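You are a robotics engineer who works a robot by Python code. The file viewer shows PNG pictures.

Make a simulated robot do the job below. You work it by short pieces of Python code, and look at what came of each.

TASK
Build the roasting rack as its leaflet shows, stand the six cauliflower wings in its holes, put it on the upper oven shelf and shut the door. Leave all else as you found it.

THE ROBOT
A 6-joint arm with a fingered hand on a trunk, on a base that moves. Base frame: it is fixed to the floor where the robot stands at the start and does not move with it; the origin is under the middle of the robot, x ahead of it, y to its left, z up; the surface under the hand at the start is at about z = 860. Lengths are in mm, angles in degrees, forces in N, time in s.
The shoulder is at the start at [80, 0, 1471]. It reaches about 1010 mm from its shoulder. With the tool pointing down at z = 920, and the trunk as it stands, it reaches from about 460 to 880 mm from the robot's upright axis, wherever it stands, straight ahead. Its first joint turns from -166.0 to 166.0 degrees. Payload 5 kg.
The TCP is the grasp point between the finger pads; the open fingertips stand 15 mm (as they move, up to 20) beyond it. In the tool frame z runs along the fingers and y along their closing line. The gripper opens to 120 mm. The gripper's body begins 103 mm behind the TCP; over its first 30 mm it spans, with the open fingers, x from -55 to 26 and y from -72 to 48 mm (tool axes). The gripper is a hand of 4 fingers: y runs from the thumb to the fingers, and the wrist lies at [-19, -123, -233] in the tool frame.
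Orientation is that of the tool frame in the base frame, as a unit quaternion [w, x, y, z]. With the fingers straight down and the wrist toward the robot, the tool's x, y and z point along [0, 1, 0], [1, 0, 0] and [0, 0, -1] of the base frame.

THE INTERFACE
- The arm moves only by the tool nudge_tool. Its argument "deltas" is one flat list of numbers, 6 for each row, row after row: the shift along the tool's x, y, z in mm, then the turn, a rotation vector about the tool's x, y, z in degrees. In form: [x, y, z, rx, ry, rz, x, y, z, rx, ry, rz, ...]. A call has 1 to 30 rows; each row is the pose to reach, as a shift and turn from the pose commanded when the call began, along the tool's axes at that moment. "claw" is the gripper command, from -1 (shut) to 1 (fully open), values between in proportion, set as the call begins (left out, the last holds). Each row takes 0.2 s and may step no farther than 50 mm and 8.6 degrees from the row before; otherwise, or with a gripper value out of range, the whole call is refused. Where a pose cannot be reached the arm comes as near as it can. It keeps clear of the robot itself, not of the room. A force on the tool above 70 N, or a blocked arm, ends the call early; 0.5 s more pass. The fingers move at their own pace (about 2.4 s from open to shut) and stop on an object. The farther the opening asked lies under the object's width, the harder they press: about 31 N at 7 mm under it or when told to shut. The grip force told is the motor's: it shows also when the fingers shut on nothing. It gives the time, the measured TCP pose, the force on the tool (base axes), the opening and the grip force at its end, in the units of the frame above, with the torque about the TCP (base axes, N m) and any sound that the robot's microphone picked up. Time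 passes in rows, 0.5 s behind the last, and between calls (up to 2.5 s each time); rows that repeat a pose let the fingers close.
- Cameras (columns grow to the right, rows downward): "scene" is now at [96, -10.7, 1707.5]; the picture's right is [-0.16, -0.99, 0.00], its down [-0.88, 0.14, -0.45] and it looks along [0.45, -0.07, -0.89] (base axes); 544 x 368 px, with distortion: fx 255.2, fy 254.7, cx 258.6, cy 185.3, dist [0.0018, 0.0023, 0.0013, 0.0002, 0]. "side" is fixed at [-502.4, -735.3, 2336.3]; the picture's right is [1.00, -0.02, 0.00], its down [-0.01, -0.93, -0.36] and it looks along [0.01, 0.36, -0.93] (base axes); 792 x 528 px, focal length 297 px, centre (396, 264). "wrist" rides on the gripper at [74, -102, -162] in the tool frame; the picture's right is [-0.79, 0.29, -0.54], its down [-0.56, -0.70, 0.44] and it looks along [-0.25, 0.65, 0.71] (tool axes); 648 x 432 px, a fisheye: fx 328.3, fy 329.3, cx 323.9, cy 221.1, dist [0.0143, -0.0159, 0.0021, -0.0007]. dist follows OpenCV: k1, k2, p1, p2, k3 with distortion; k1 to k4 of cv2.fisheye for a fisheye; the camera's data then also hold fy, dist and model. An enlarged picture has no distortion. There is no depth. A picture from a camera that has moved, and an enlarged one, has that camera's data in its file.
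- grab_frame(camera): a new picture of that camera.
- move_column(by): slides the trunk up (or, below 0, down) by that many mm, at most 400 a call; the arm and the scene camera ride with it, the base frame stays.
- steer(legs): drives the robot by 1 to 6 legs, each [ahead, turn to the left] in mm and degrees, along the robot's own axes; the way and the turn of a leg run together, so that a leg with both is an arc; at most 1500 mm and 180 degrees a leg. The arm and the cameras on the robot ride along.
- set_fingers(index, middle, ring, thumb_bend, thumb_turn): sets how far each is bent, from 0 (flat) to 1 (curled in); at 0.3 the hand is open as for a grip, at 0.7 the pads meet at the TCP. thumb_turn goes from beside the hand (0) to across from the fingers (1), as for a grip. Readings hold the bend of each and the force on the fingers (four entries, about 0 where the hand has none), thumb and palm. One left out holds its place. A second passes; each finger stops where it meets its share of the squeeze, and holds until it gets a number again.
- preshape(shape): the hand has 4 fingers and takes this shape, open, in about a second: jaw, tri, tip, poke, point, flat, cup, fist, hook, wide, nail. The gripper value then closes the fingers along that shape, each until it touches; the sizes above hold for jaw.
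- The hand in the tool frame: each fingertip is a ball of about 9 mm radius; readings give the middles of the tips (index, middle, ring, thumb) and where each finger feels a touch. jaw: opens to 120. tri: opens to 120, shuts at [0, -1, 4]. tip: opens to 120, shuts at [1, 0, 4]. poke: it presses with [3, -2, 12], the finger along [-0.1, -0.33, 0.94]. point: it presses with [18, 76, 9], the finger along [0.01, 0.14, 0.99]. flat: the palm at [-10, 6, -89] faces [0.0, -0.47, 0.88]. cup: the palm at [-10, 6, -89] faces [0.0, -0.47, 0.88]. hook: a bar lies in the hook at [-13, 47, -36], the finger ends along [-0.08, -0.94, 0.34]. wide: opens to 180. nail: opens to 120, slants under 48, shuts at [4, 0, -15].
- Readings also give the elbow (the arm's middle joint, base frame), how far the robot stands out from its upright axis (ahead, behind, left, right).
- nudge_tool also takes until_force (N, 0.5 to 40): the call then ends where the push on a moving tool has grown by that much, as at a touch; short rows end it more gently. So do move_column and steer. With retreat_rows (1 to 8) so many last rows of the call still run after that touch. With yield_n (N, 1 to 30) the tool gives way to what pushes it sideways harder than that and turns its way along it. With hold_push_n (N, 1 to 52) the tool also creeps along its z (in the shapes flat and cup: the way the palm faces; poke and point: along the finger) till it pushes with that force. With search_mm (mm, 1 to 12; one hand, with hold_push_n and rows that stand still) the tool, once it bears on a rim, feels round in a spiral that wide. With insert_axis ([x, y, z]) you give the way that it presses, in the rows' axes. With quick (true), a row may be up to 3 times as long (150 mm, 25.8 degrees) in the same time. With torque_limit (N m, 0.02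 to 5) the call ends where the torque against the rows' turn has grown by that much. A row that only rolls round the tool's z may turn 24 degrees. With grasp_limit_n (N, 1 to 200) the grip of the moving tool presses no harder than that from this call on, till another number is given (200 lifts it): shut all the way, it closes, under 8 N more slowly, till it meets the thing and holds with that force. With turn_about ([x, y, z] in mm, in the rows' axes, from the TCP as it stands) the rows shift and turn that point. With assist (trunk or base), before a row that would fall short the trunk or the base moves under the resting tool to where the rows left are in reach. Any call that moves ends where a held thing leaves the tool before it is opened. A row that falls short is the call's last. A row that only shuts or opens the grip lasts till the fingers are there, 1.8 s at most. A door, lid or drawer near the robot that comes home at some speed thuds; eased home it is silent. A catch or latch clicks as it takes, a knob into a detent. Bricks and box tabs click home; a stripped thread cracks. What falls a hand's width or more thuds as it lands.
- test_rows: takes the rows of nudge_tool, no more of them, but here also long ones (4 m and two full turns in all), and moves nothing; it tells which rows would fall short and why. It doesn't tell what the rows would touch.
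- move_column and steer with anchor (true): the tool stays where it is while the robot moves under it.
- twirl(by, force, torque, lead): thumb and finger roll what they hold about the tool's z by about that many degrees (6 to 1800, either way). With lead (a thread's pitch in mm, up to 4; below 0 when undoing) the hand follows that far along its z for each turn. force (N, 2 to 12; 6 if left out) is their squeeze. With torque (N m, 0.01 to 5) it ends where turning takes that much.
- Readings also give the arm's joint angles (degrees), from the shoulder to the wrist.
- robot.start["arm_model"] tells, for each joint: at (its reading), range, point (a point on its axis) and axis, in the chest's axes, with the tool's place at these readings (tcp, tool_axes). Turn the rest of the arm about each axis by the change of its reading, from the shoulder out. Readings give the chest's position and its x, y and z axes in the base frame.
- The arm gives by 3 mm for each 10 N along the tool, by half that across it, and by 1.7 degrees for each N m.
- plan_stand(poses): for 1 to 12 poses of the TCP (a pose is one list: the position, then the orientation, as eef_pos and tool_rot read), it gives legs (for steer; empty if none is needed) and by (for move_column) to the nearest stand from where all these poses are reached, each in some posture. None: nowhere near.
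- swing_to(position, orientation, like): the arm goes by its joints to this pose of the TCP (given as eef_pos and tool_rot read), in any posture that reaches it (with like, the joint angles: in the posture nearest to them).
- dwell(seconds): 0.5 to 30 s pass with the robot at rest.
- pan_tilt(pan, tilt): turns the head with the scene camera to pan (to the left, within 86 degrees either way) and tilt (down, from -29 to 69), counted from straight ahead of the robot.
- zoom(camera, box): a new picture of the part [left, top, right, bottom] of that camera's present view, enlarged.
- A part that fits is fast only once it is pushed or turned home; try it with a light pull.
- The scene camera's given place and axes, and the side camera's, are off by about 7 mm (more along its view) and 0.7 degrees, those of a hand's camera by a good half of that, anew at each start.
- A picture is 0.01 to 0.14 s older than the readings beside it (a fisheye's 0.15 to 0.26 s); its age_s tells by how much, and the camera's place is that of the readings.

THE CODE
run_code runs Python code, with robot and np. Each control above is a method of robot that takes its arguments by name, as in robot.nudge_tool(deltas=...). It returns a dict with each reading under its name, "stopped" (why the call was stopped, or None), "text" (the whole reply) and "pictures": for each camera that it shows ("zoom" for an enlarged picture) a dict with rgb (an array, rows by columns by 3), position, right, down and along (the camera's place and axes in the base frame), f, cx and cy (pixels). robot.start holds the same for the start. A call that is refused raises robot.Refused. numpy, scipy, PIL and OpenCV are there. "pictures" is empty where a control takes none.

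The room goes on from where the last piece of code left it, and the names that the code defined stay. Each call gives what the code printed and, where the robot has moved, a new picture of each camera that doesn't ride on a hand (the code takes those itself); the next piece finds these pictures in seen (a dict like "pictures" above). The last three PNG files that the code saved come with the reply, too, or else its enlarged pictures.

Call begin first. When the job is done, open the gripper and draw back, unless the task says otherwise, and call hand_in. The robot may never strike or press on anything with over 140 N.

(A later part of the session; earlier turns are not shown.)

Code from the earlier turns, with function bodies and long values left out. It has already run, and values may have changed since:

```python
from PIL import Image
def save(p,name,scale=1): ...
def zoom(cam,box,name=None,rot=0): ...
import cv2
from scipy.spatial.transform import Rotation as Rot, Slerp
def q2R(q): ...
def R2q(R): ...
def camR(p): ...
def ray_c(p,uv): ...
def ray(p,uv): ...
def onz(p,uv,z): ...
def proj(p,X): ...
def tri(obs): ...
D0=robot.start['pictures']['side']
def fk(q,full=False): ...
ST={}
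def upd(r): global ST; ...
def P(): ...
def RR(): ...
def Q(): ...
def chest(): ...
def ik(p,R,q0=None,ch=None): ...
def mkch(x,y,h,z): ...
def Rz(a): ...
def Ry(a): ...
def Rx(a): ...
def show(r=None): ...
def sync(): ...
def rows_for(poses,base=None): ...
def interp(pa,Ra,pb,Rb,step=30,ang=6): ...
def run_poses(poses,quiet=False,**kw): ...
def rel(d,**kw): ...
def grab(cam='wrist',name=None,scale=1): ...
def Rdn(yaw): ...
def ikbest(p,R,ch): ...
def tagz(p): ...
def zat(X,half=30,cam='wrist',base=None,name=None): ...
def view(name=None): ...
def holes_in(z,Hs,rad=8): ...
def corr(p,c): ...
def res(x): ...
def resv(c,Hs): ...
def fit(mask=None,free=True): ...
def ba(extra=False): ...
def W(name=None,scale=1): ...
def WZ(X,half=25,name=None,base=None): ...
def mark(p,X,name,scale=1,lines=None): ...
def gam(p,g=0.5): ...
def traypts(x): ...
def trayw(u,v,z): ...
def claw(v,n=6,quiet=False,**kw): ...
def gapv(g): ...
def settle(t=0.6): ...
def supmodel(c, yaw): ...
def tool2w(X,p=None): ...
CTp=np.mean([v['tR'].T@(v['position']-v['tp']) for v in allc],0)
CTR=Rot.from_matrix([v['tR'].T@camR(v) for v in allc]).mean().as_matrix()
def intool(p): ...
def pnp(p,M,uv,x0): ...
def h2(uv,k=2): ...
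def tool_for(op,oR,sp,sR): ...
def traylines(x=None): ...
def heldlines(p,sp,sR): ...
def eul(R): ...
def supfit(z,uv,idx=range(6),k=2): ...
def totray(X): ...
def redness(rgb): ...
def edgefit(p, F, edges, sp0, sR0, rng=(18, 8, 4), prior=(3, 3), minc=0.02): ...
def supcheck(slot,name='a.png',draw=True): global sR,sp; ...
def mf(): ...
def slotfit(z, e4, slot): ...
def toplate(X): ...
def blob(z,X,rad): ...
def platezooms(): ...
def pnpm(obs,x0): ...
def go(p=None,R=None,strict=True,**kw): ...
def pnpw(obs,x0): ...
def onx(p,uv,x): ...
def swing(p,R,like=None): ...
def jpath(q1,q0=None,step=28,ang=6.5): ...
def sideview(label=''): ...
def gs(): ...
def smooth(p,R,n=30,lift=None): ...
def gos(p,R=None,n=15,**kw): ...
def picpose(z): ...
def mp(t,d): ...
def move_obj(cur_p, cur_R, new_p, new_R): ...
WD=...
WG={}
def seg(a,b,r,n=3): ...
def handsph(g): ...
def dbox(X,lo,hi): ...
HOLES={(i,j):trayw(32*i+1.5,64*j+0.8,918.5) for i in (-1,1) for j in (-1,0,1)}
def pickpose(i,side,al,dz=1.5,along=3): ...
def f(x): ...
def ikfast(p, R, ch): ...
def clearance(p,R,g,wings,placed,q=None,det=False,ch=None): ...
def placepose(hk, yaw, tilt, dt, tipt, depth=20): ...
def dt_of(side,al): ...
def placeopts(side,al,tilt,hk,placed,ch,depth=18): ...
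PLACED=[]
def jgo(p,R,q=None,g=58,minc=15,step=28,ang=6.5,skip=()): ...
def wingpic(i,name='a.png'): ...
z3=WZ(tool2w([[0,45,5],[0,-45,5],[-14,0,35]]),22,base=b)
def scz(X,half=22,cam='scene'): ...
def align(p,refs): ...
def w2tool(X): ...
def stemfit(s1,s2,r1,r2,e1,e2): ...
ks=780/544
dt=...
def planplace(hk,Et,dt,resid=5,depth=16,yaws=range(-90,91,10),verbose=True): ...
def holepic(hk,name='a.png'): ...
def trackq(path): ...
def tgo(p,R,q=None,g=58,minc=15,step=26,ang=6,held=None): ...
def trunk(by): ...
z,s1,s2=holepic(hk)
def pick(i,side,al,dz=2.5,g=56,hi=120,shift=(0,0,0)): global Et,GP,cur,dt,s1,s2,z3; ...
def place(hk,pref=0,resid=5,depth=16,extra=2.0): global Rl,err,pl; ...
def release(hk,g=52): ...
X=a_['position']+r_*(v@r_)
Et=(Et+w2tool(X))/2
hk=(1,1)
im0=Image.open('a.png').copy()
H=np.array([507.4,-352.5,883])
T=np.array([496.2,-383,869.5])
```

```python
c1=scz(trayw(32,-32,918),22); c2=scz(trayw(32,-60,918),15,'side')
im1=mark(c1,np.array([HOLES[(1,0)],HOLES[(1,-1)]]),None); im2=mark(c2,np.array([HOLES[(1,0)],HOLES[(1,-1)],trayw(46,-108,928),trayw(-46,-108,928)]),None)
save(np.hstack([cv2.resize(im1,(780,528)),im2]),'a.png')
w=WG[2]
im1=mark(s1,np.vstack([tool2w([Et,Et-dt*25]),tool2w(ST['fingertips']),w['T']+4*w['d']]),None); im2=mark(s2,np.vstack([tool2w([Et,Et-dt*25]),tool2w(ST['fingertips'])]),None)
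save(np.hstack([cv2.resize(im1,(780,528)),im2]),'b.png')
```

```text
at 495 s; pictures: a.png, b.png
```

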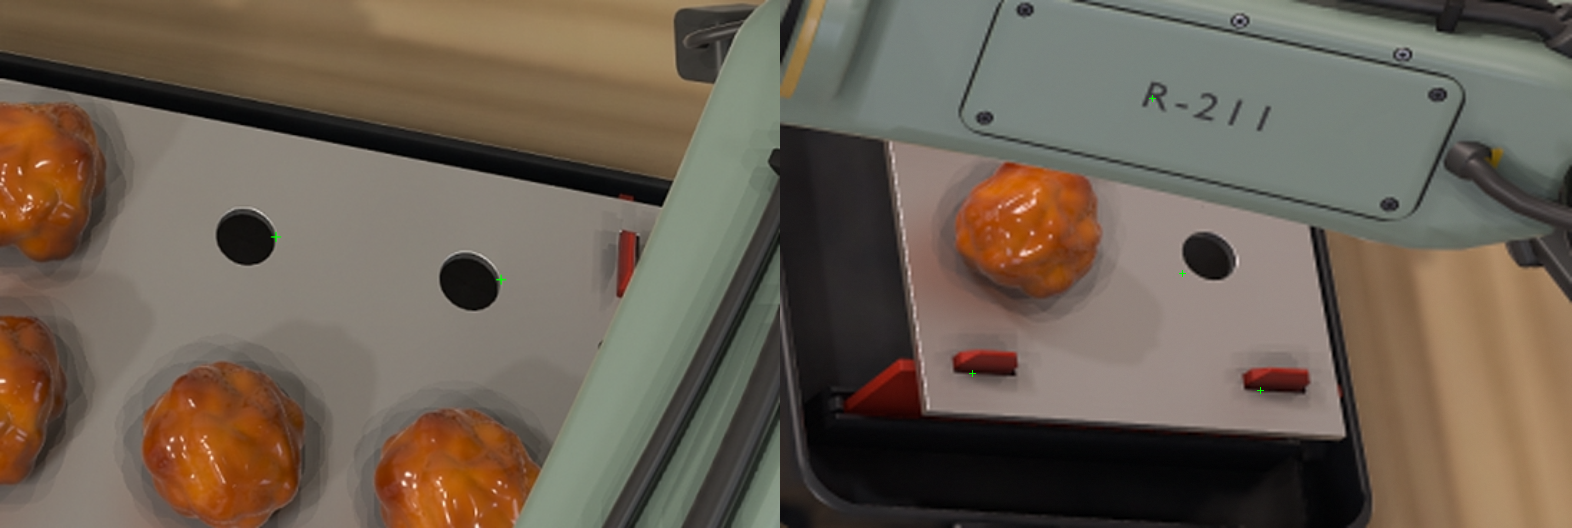

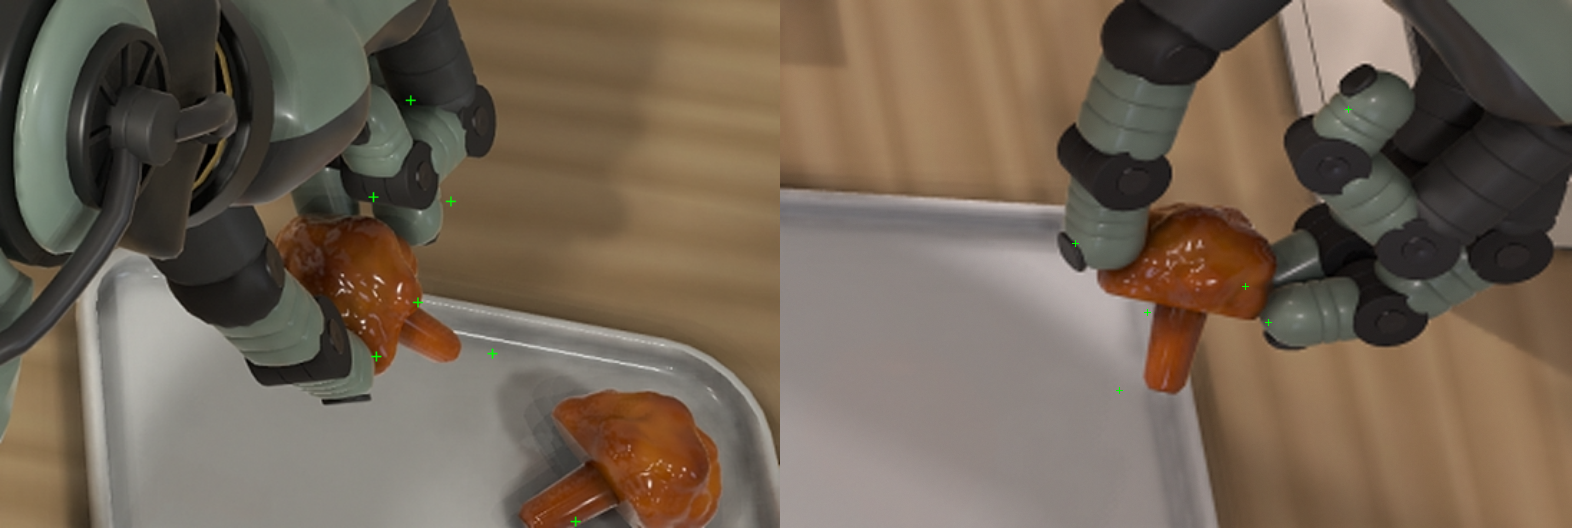

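```python
def rotcam(p,rv):
    q=dict(p); q['right'],q['down'],q['along']=(Rot.from_rotvec(rv).as_matrix()@camR(p)).T; return q
def camrv(p,X,uv):
    a_=ray(p,uv)[0]; b_=(X-p['position'])/np.linalg.norm(X-p['position']); return np.cross(a_,b_)
rvS=camrv(c2,HOLES[(1,-1)],(430.5,256)); print(np.degrees(rvS))
rvC=camrv(c1,HOLES[(1,-1)],h2((470,280),ks)); rvC2=camrv(s1,w['T']+4*w['d'],h2((527,519),ks)); print(np.degrees(rvC),np.degrees(rvC2))
for rv in (rvC,rvC2):
    E3,ee=tri([(rotcam(s1,rv),h2((453,348),ks)),(rotcam(s2,rvS),(385,389))]); print(w2tool(E3),ee)
r_=ray(rotcam(s2,rvS),(399,310))[0]; v=tool2w(Et-dt*27)-s2['position']; print('root',w2tool(s2['position']+r_*(v@r_)),Et-dt*27)
```

```text
[-0.15  0.26  0.02]
[-0.48 -0.04 -0.22] [-0.59 -0.   -0.28]
[-10.08   7.33  44.08] [1.08, 1.08]
[-13.36   5.39  42.46] [1.08, 1.08]
root [-2.68  2.37 20.78] [ 0.52  0.88 15.87]
at 495 s; pictures: none, as the robot has not moved
```

```python
Et=np.array([-11.8,5.8,41.3]); dt=np.array([-0.45,0.14,0.88]); dt/=np.linalg.norm(dt)
hk=(1,0); place(hk,35,resid=4,depth=16)
```

```text
[(-90, 4, 2), (-80, 4, 6), (-70, 4, 10), (-60, 4, 16), (-50, 4, 12), (-40, 4, 7), (-30, 4, 3), (-20, 4, 1), (-10, 4, 0), (0, 4, 2), (10, 4, 6), (20, 4, 10), (30, 4, 15)]
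yaw 30 3.7550077165601152 15.012627504233478
t 498.9 pos [ 461.9  -49.9 1021.1] F [2.  0.  0.1] T [0.01 0.   0.  ] gap 32.8 grip 5.9 q [  24.9   14.9  103.    39.5 -111.2  -30.2] stopped None {}
   touch [[10.0, 20.3, 4.8], [-7.2, 17.4, 3.5], None, [0.9, -18.9, 7.2]] ff [3.8, 1.4, 0.0, 0.0, 4.3] gap 32.3
at [-0.06  0.71 -2.1 ] [-0.05  0.1  -0.22]
   touch [[10.5, 19.9, 5.0], [-7.0, 17.0, 4.2], None, [1.5, -19.6, 7.2]] ff [3.8, 1.4, 0.0, 0.0, 4.3] gap 32.3
at 505 s; pictures: scene, side, b.png, c.png
```

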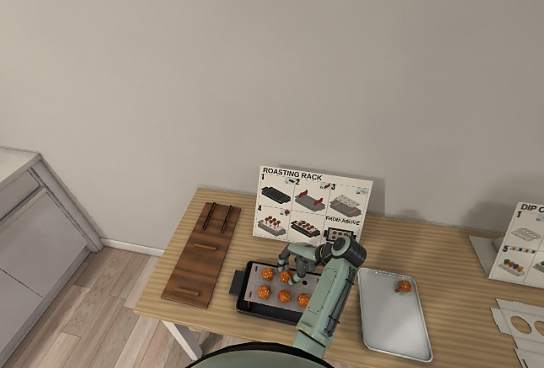

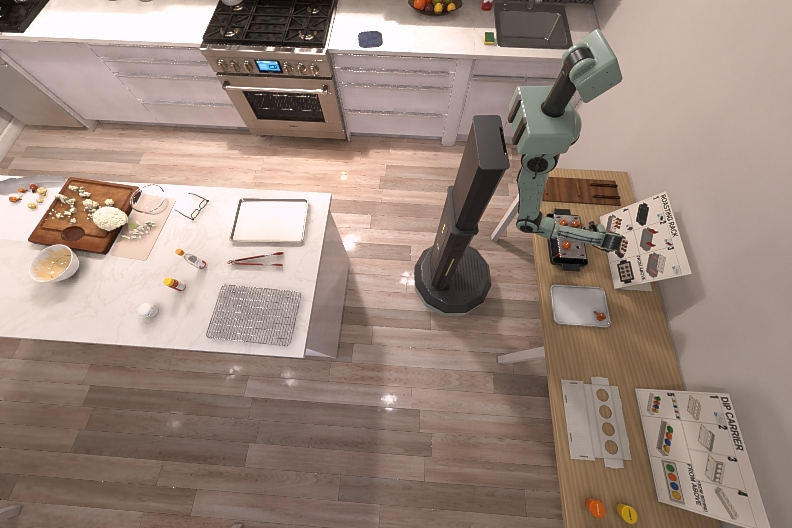

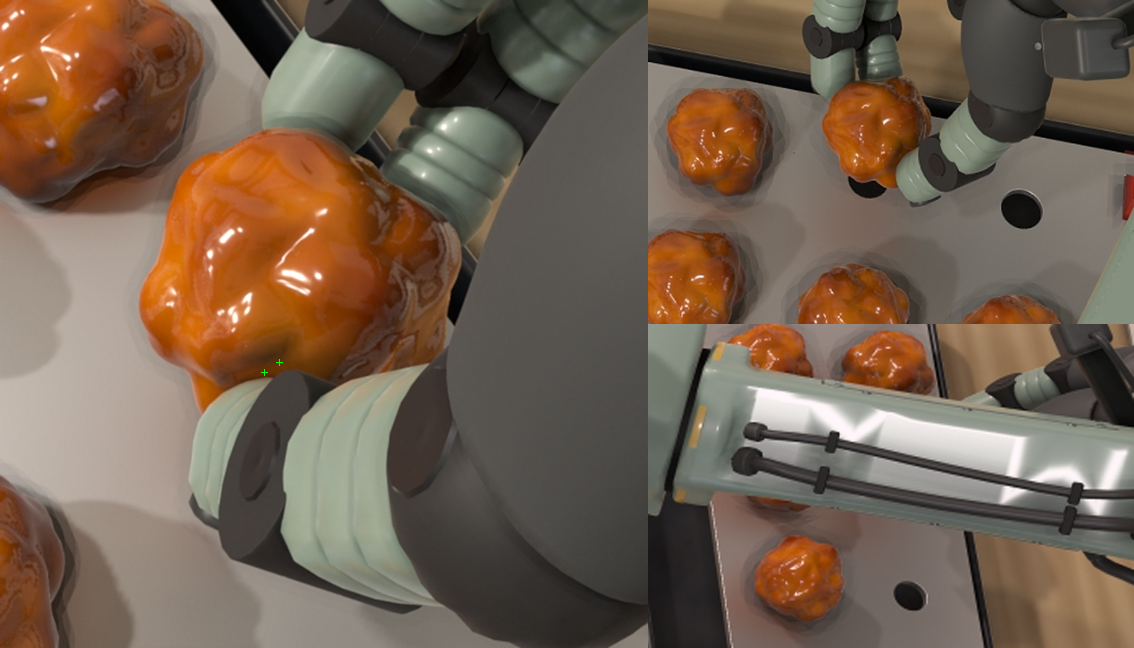

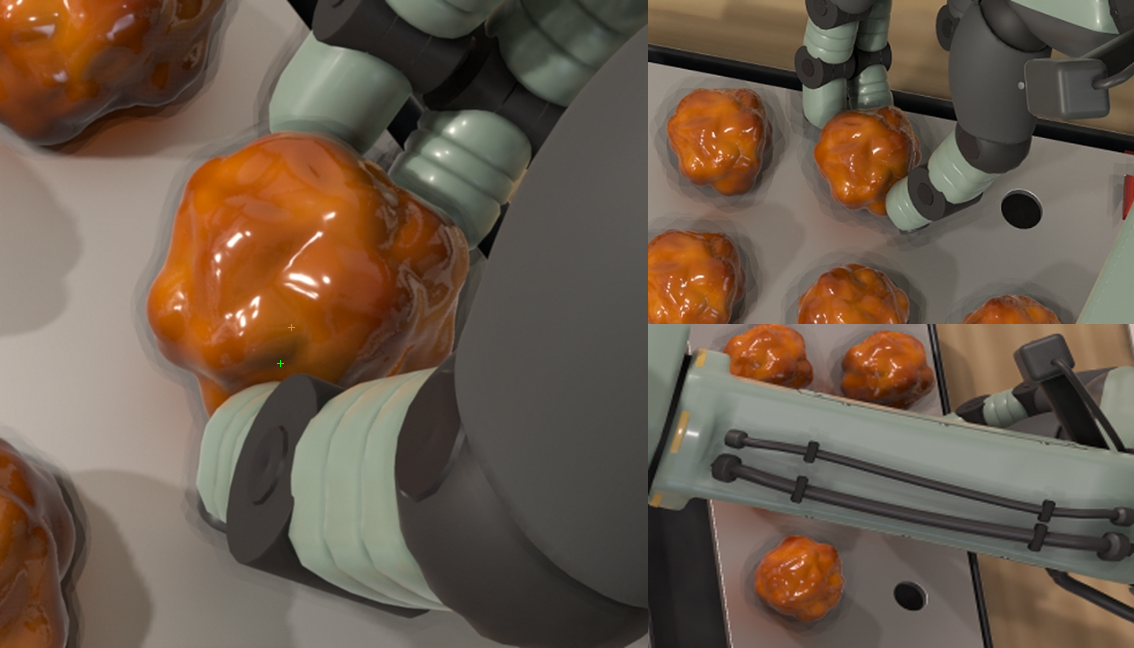

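```python
release(hk)
print('legs',onz(D0,[(495,239),(499,361)],0))
H=np.array([503.6,-464.7,883]); T=np.array([487.2,-436.4,868.7]); WG[2]=dict(H=H,T=T,d=(T-H)/np.linalg.norm(T-H))
Et0=np.array([22.5,0.5,34]); dt0=np.array([.65,0,.76])
for by in (-200,-260):
    ch=mkch(-60,by,0,1480); p,R=pickpose(2,-1,25,dz=3); q,e=ikbest(p,R,ch); print(by,q,e,ikbest(p+[0,0,120],R,ch),{k:round(v) for k,v in clearance(p,R,54,[],PLACED,q,True,ch).items() if v<10})
    print(placeopts(-1,25,34,(1,-1),PLACED,ch,10))
```

```text
touch [None, [-14.5, 32.8, 15.1], None, None] ff [0.1, 0.6, 0.0, 0.1, 0.1] gap 50.6
legs [[ 381.61  401.01    0.  ]
 [ 271.98 -613.5     0.  ]]
-200 [ 44.39  37.46  43.79  42.15 -92.99 -68.23] 4.557364053639596e-12 (array([  44.39,   35.61,   67.41,   45.08, -108.85,  -52.98]), 3.5599910775176355e-13) {'table': 7, 'wrim': -2}
[(-30, 0, 'p(-1, -1)'), (-15, -4, 'p(-1, -1)'), (0, -3, 'p(-1, -1)'), (15, 0, 'p(-1, -1)'), (30, 2, 'rack'), (45, -1, 'p(1, 0)'), (60, -6, 'p(1, 0)'), (75, -6, 'p(1, 0)'), (90, -3, 'p(1, 0)'), (105, -2, 'p(1, 0)')]
-260 [ 40.06  28.76  59.11  43.09 -94.94 -60.56] 4.776922094944664e-13 (array([  40.06,   29.23,   78.54,   46.1 , -109.18,  -46.31]), 1.515621027932408e-13) {'table': 7, 'wrim': -2}
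[(-30, 0, 'p(-1, -1)'), (-15, -4, 'p(-1, -1)'), (0, -3, 'p(-1, -1)'), (15, 0, 'p(-1, -1)'), (30, 2, 'rack'), (45, -1, 'p(1, 0)'), (60, -6, 'p(1, 0)'), (75, -6, 'p(1, 0)'), (90, -3, 'p(1, 0)'), (105, -2, 'p(1, 0)')]
at 511 s; pictures: scene, side, a.png
```

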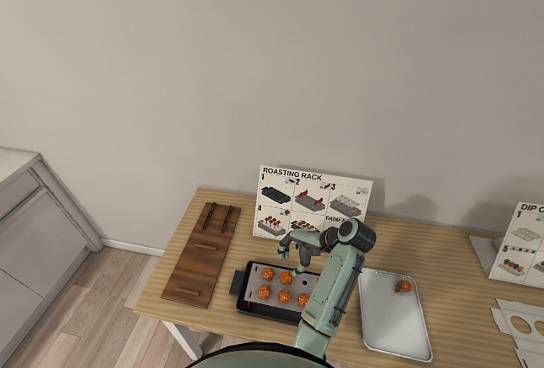

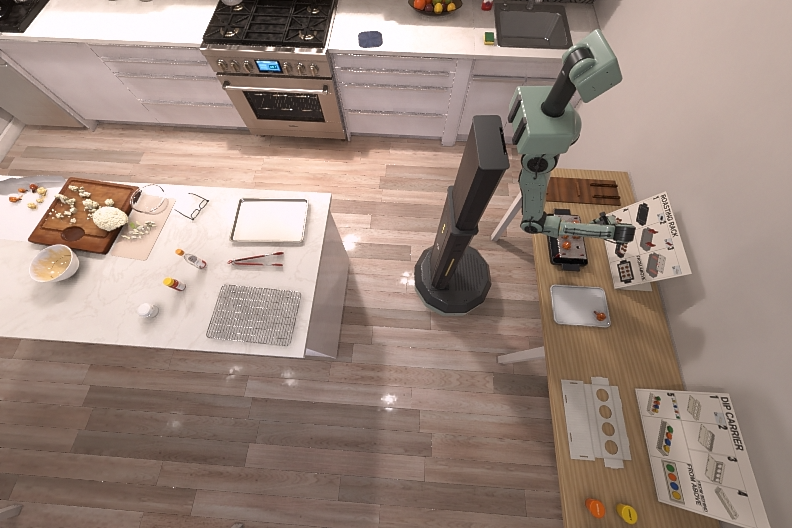

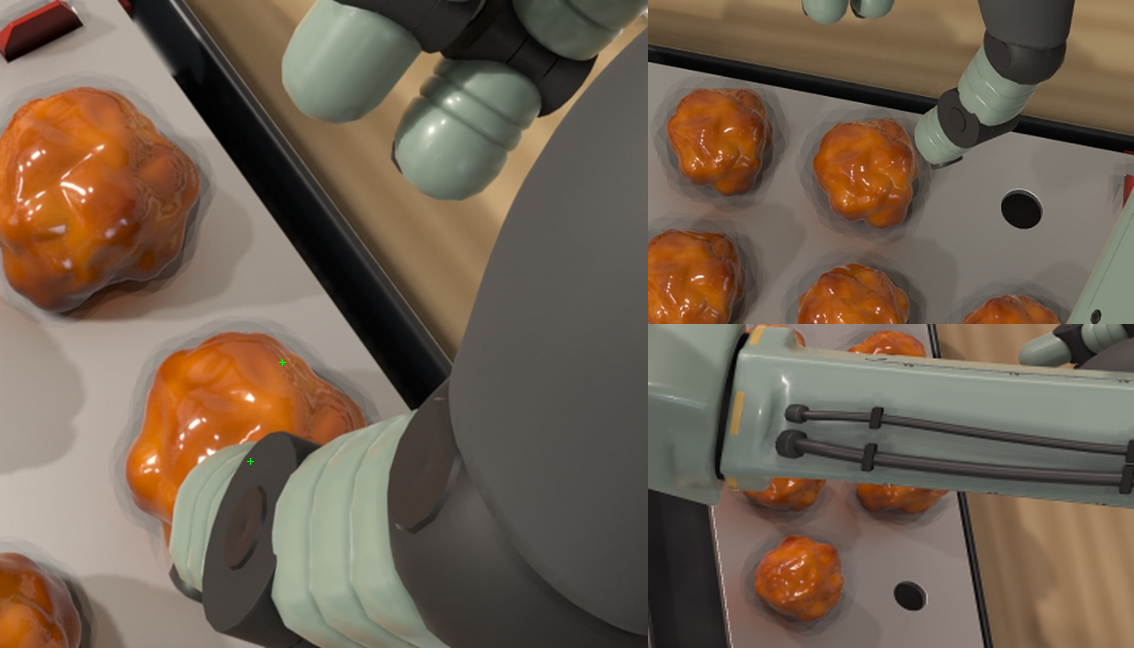

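```python
go([430,-30,1060],Rdn(0))
r=upd(robot.steer(legs=[[0,-90],[230,0],[0,90]])); settle(); sync(); show(); print(ST['robot x, y, heading'],ST['chest position'])
tgo([440,-190,1040],Rdn(0)); settle()
b=W(); z=WZ(np.array([HOLES[(1,-1)],HOLES[(-1,-1)],HOLES[(1,0)]]),30,base=b); mark(z,np.array([HOLES[(1,-1)],trayw(46.5,-108,928),trayw(-45.5,-108,928)]),'a.png'); HZ=z
```

```text
t 512.5 pos [ 430.8  -30.2 1060.5] F [ 0.   0.5 -1.1] T [ 0.   -0.01 -0.02] gap 50.4 grip 0.2 q [  9.8  -2.9 135.8   5.9 -96.4  -7.4] stopped None {}
t 523.9 pos [ 430.  -248.7 1060.3] F [-0.1  0.   0.3] T [ 0.   -0.01  0.  ] gap 50.4 grip 0.1 q [  9.8  -3.  135.9   5.9 -96.3  -7.4] stopped None {}
[-64.9, -231.7, 1.3] [-61.9, -230.7, 1499.8]
t 524.9 pos [ 438.8 -188.6 1039.1] F [0.3 0.  0. ] T [-0.03  0.03  0.01] gap 50.4 grip 0.1 q [ -2.7  -4.2 132.9  -2.6 -91.6   2.8] stopped None {}
at 526 s; pictures: scene, side, a.png
```

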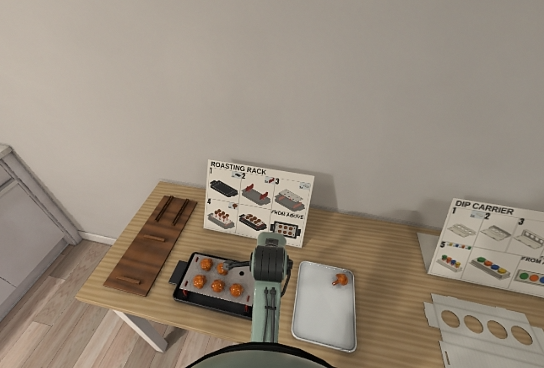

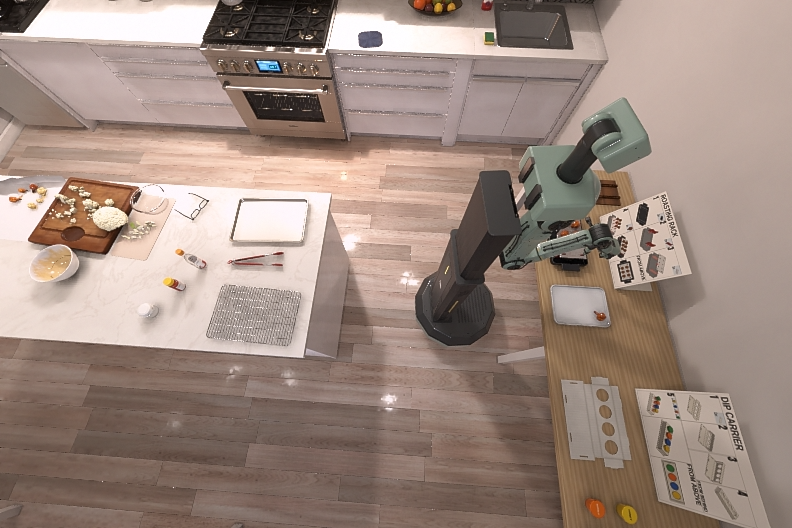

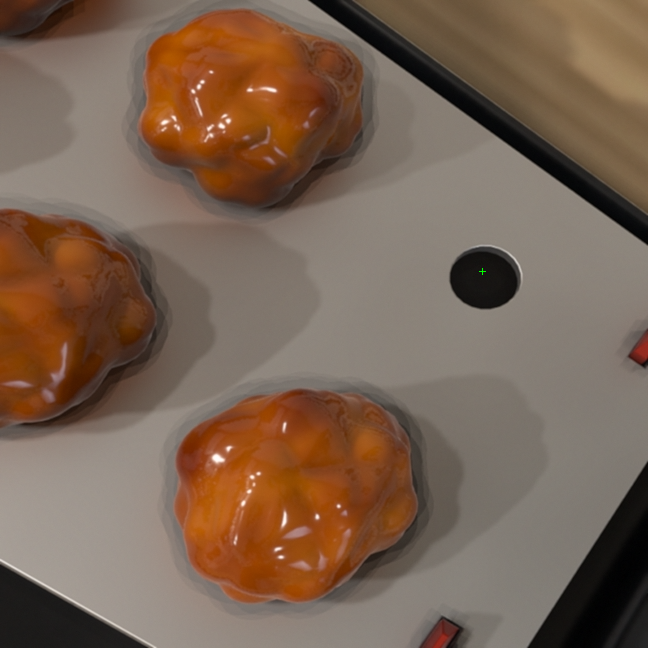

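```python
HOLES[(1,-1)]=(HOLES[(1,-1)]+onz(HZ,(486,276.5),918.5))/2; print(HOLES[(1,-1)])
trunk(-20)
pick(2,-1,25,dz=4,g=53)
```

```text
[ 452.2  -108.22  918.5 ]
chest [-63.0, -229.6, 1480.3] None
t 530.4 pos [ 503.5 -463.4 1007.9] F [-0.4 -0.7 -0.1] T [-0.02 -0.04 -0.02] gap 51.3 grip 0.1 q [  43.6   32.9   72.2   45.8 -109.   -49.5] stopped None {}
at [-1.46 -0.88 -0.52] [-0.21  0.11  0.06]
   touch None ff [0.0, 0.1, 0.1, 0.1, 0.1] gap 51.3
   touch [[8.6, 20.8, 7.1], [-7.5, 17.2, 4.3], None, [-1.2, -20.3, 4.7]] ff [5.7, 2.8, 0.0, 0.0, 8.3] gap 32.5
expected [22.68  1.65 33.82] [ 0.66 -0.    0.75]
   touch [[8.0, 21.0, 6.2], [-9.5, 18.7, 4.5], None, [-0.4, -21.3, 5.0]] ff [4.8, 2.6, 0.1, 0.0, 7.5] gap 33.4
at 542 s; pictures: scene, side, a.png, b.png
```

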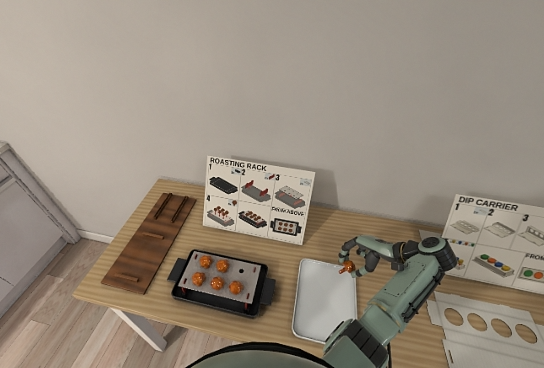

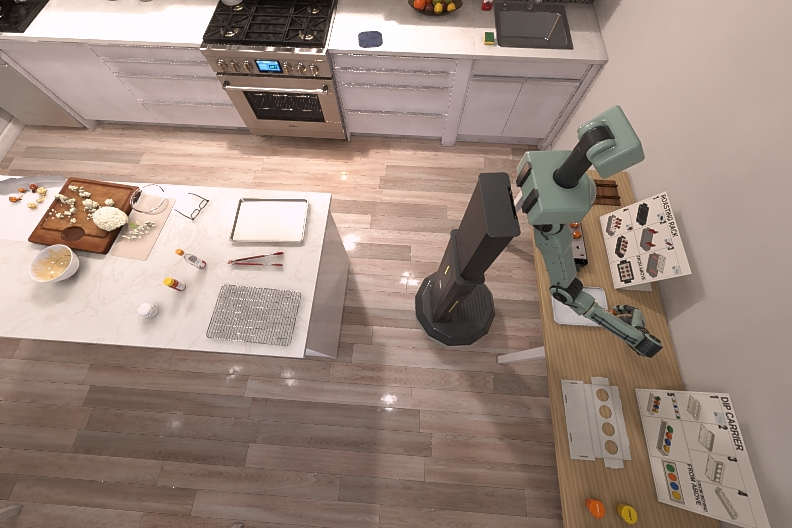

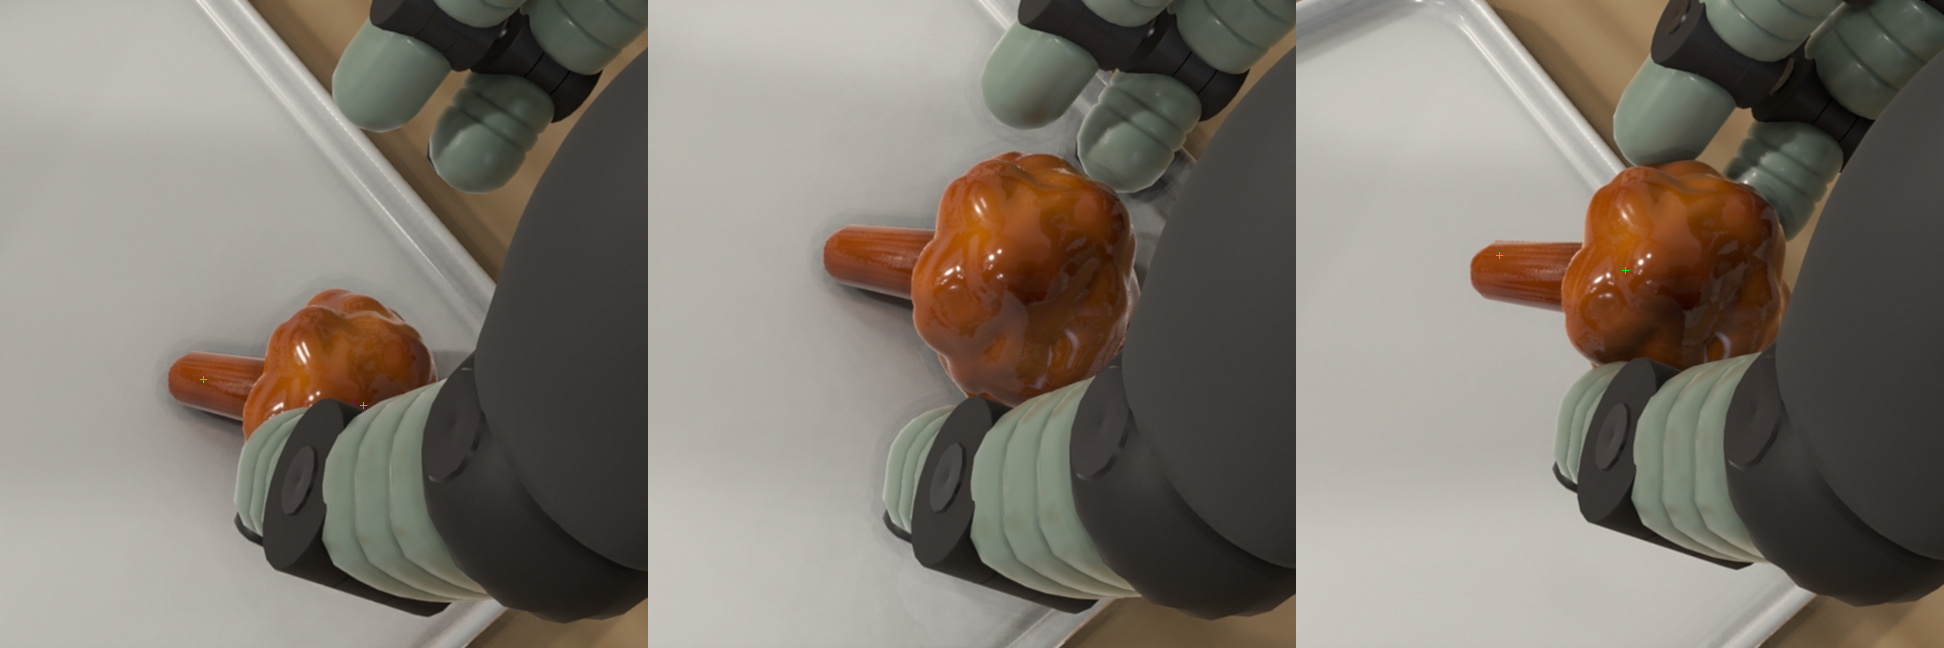

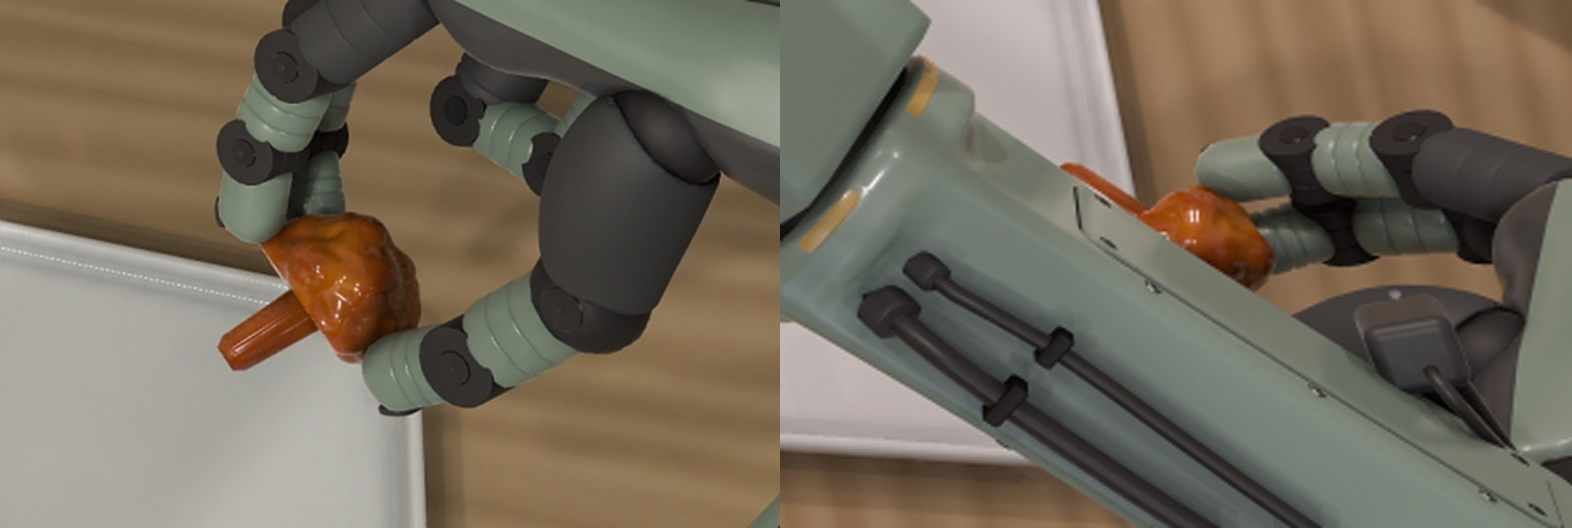

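```python
zt=intool(z3); r_=ray(zt,(194,268))[0]; v=Et-zt['position']; E4=zt['position']+r_*(v@r_); print(E4,Et); Et=E4
trunk(25)
hk=(1,-1); place(hk,30,resid=9,depth=14,extra=1.5)
```

```text
[21.73  0.15 34.36] [22.68  1.65 33.82]
chest [-62.7, -229.7, 1504.6] None
[(-20, 6, 0), (-10, 6, -2), (0, 6, -2), (10, 6, 0), (20, 6, 3), (30, 6, 7), (40, 6, 2), (50, 6, -1), (60, 6, -3), (70, 6, -3), (80, 6, -2), (90, 4, 1)]
yaw 30 6.379210809879851 7.149816421225239
t 548.2 pos [ 449.2 -105.6 1020.3] F [ 0.1  0.1 -1.4] T [ 0.01  0.03 -0.05] gap 32.9 grip 7.5 q [-28.   -6.  125.4 -24.7 -78.3 -16.1] stopped None {}
   touch [[9.1, 20.7, 8.3], [-8.5, 17.7, 4.1], None, [-0.6, -21.2, 5.0]] ff [5.0, 2.8, 0.0, 0.0, 8.1] gap 33.1
at [-0.66 -0.85 -0.65] [-0.01  0.09 -0.69]
   touch [[9.1, 19.3, 8.2], [-9.3, 18.5, 4.1], None, [-1.1, -20.5, 5.3]] ff [5.0, 2.7, 0.1, 0.0, 8.0] gap 33.1
at 554 s; pictures: scene, side, b.png, c.png
```

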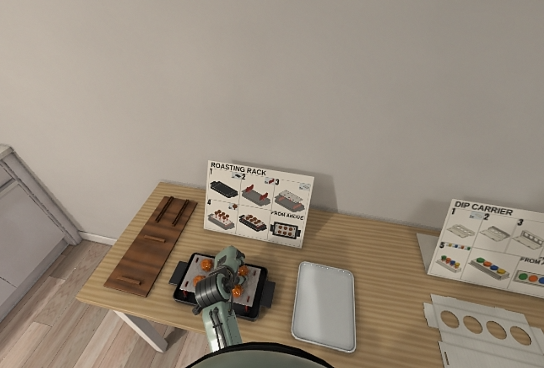

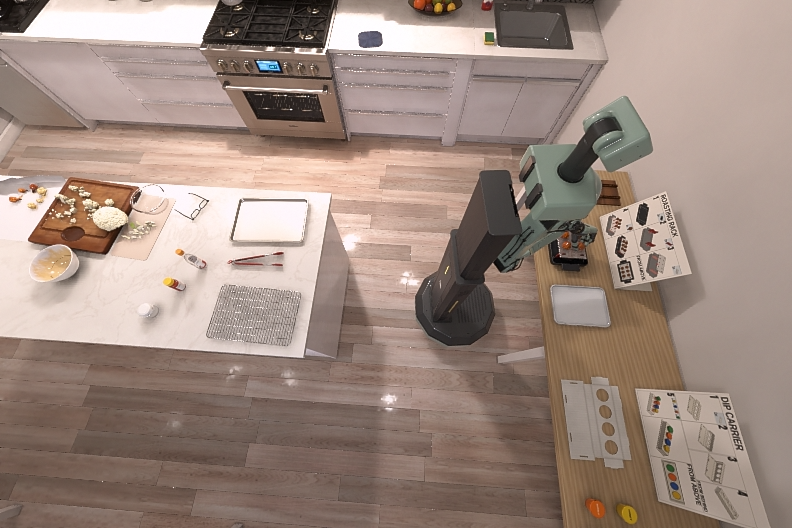

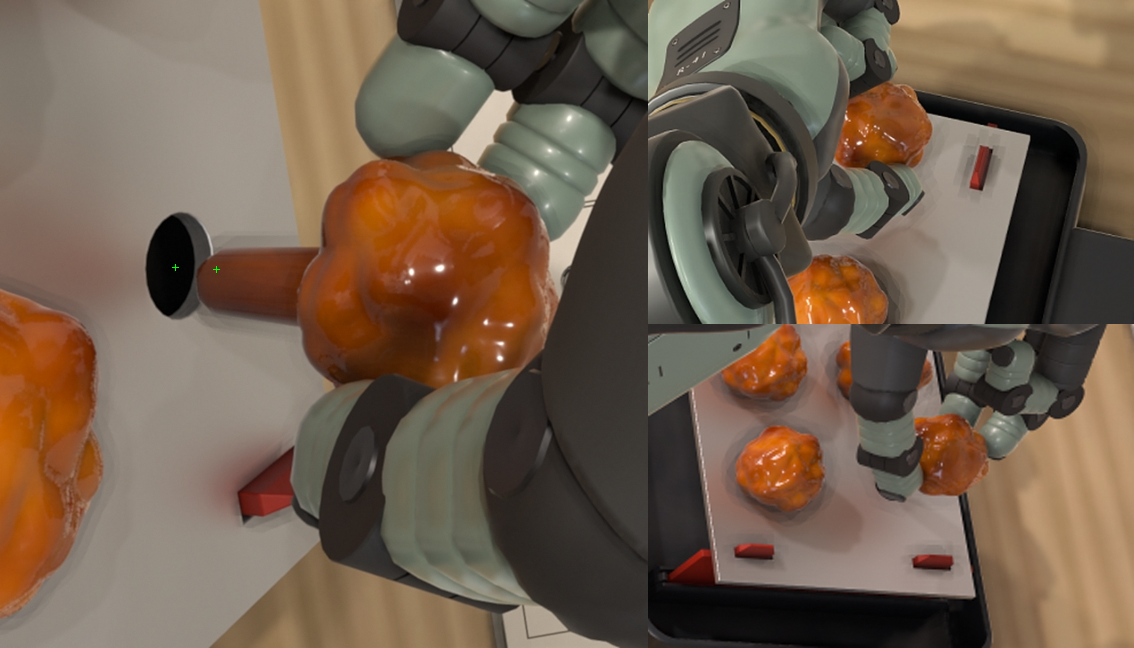

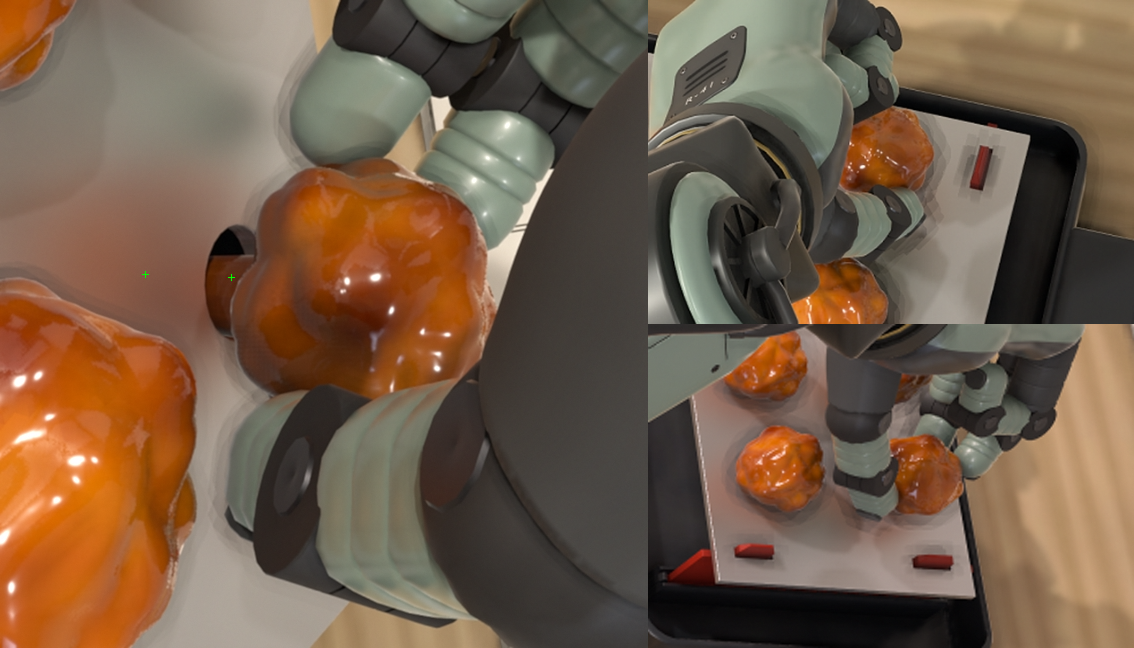

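```python
rel([0,0,-1.5],step=1,until_force=2,quiet=True); release(hk,50)
tgo([420,-300,1040],Rdn(0))
s_=scz(trayw(0,0,920),45); save(s_,'b.png',2)
# low view from the right end: camera looking +y and slightly down
for yaw,tilt in ((75,-25),(90,-25),(60,-30)):
    R=Rdn(yaw)@Rx(tilt); print(yaw,tilt,R@CTR[:,2],R@CTp,ikbest([440,-330,935],R,chest()))
```

```text
touch None ff [0.0, 0.1, 0.0, 0.1, 0.0] gap 50.3
t 562.8 pos [ 420.1 -299.7 1039.8] F [ 0.1  0.5 -0.3] T [0.01 0.04 0.  ] gap 50.5 grip 0.1 q [ 19.6  -5.2 133.   11.  -92.1 -14.6] stopped None {}
75 -25 [ 0.48  0.79 -0.37] [-114.79 -137.39  102.19] (array([  39.83,   16.89,   74.31,   60.31, -111.2 , -100.39]), 2.8840742468627882e-11)
90 -25 [ 0.26  0.89 -0.37] [ -75.32 -162.42  102.19] (array([  35.73,   24.96,   59.81,   55.37, -115.  , -112.04]), 22.159602091680128)
60 -30 [ 0.69  0.67 -0.29] [-150.58 -110.17   87.65] (array([  44.05,    9.8 ,   80.96,   66.64, -101.98,  -94.3 ]), 4.336203325550428e-13)
at 563 s; pictures: scene, side, a.png, b.png
```

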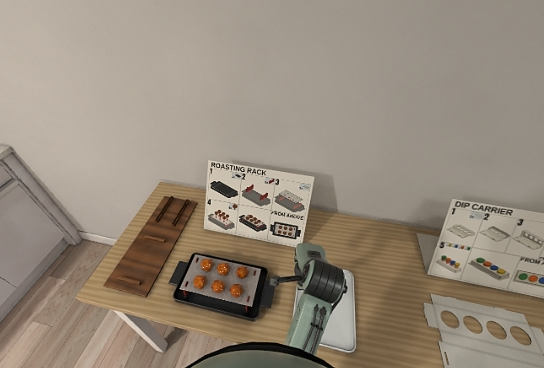

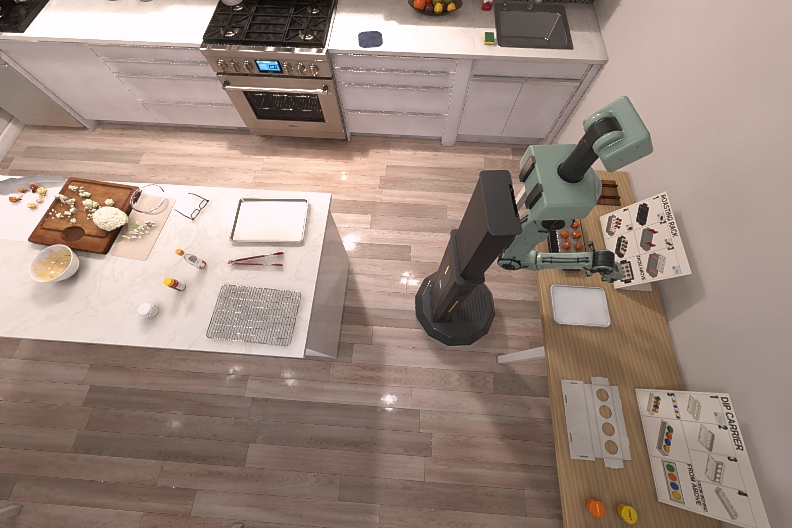

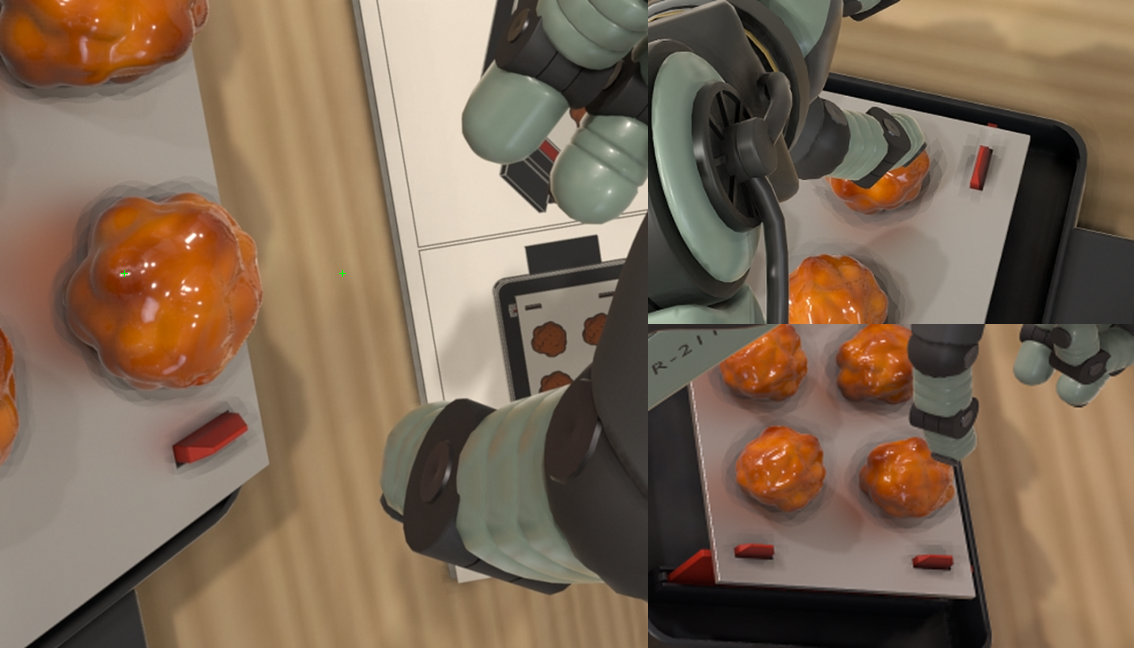

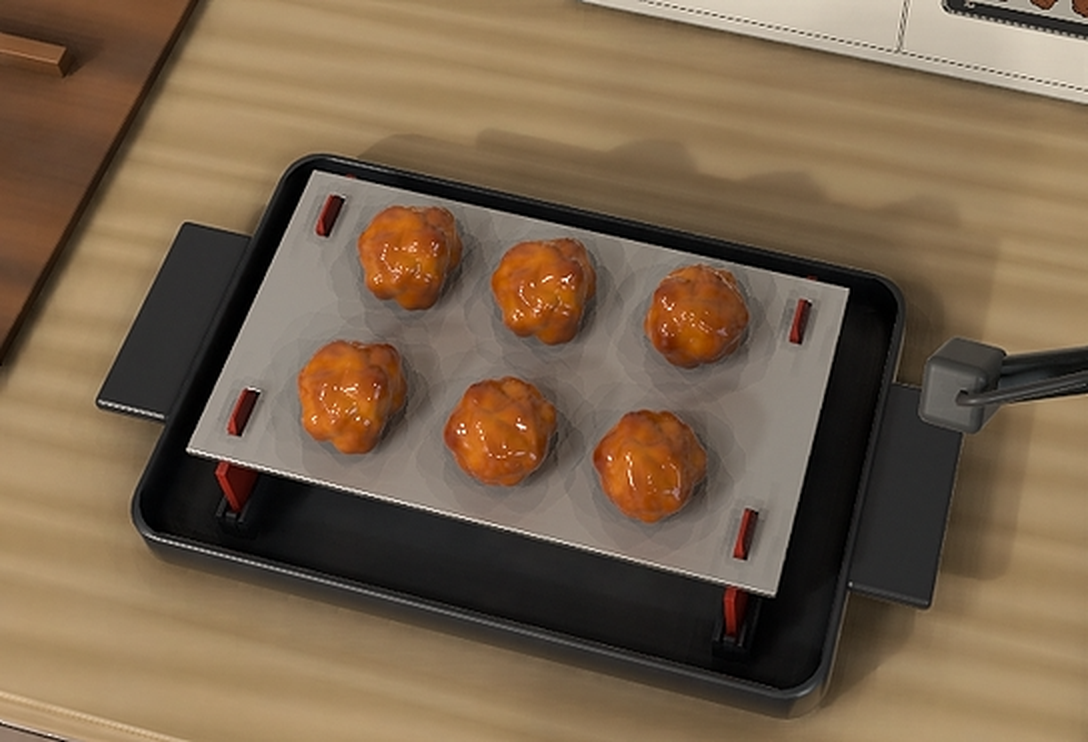

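```python
upd(robot.preshape(shape='jaw'))
go([420,-230,1090],Rdn(0))
def base(): return np.array(ST['robot x, y, heading'],float)
def drive(legs,**kw):
    r=upd(robot.steer(legs=[[float(a_),float(b_)] for a_,b_ in legs],**kw)); st=r['stopped']; settle(); sync(); print('base',base(),ST['chest position'],'tcp',P(),st); return r
drive([[0,104],[850,0],[0,35]])
upd(robot.pan_tilt(pan=0,tilt=32)); O1=grab('scene','a.png',2)
```

```text
t 565.0 pos [ 418.  -231.9 1088.6] F [ 0.5  0.5 -0.5] T [0.01 0.02 0.02] gap 114.0 grip 0.0 q [   5.9   -2.6  140.5    2.8 -100.8   -3.4] stopped None {}
base [-249.2  599.8  137.4] [-251.3, 601.0, 1503.2] tcp [-596.6  934.3 1089.4] None
at 580 s; pictures: scene, side, a.png
```

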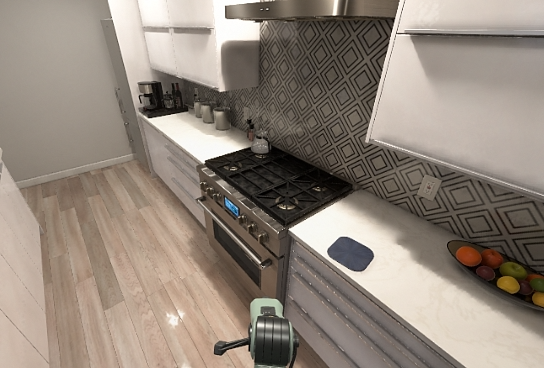

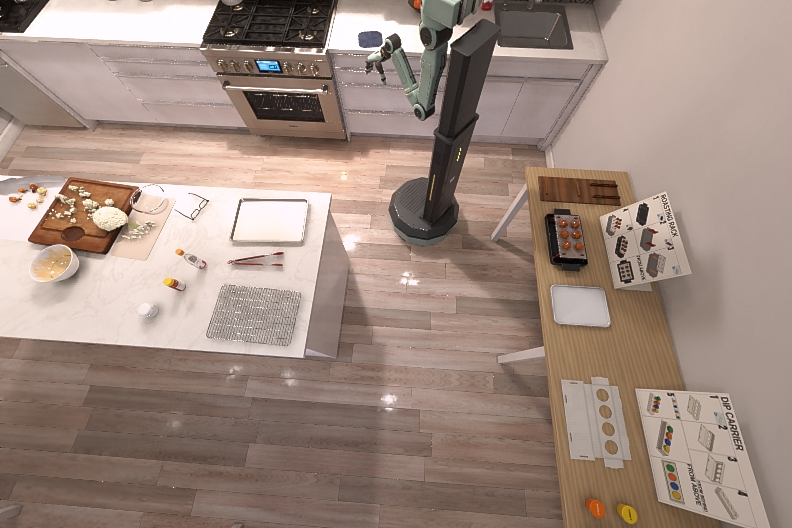

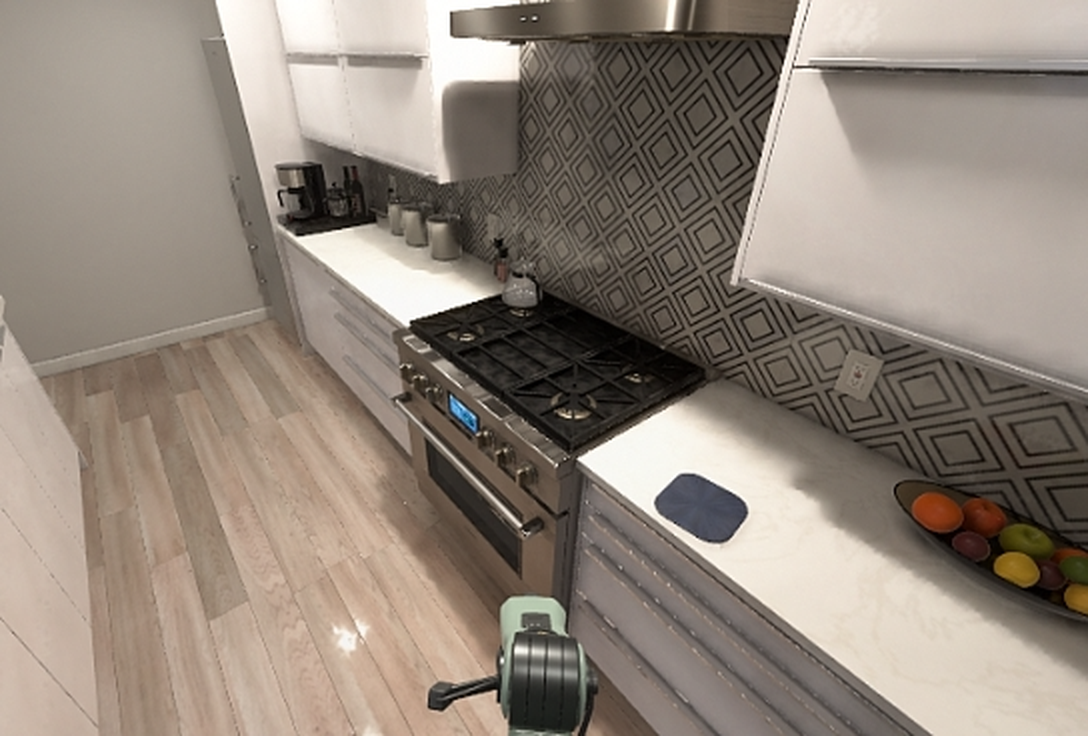

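```python
OZ1=zoom('scene',[180,175,310,305],'a.png'); save(gam(OZ1,.7),'a.png',2)
OZ2=zoom('side',[195,40,365,150]); save(gam(OZ2,.7),'b.png',1.5)
print(OZ1['rgb'].shape,OZ2['rgb'].shape)
```

```text
(371, 544, 3) (528, 792, 3)
at 582 s; pictures: a.png, b.png
```

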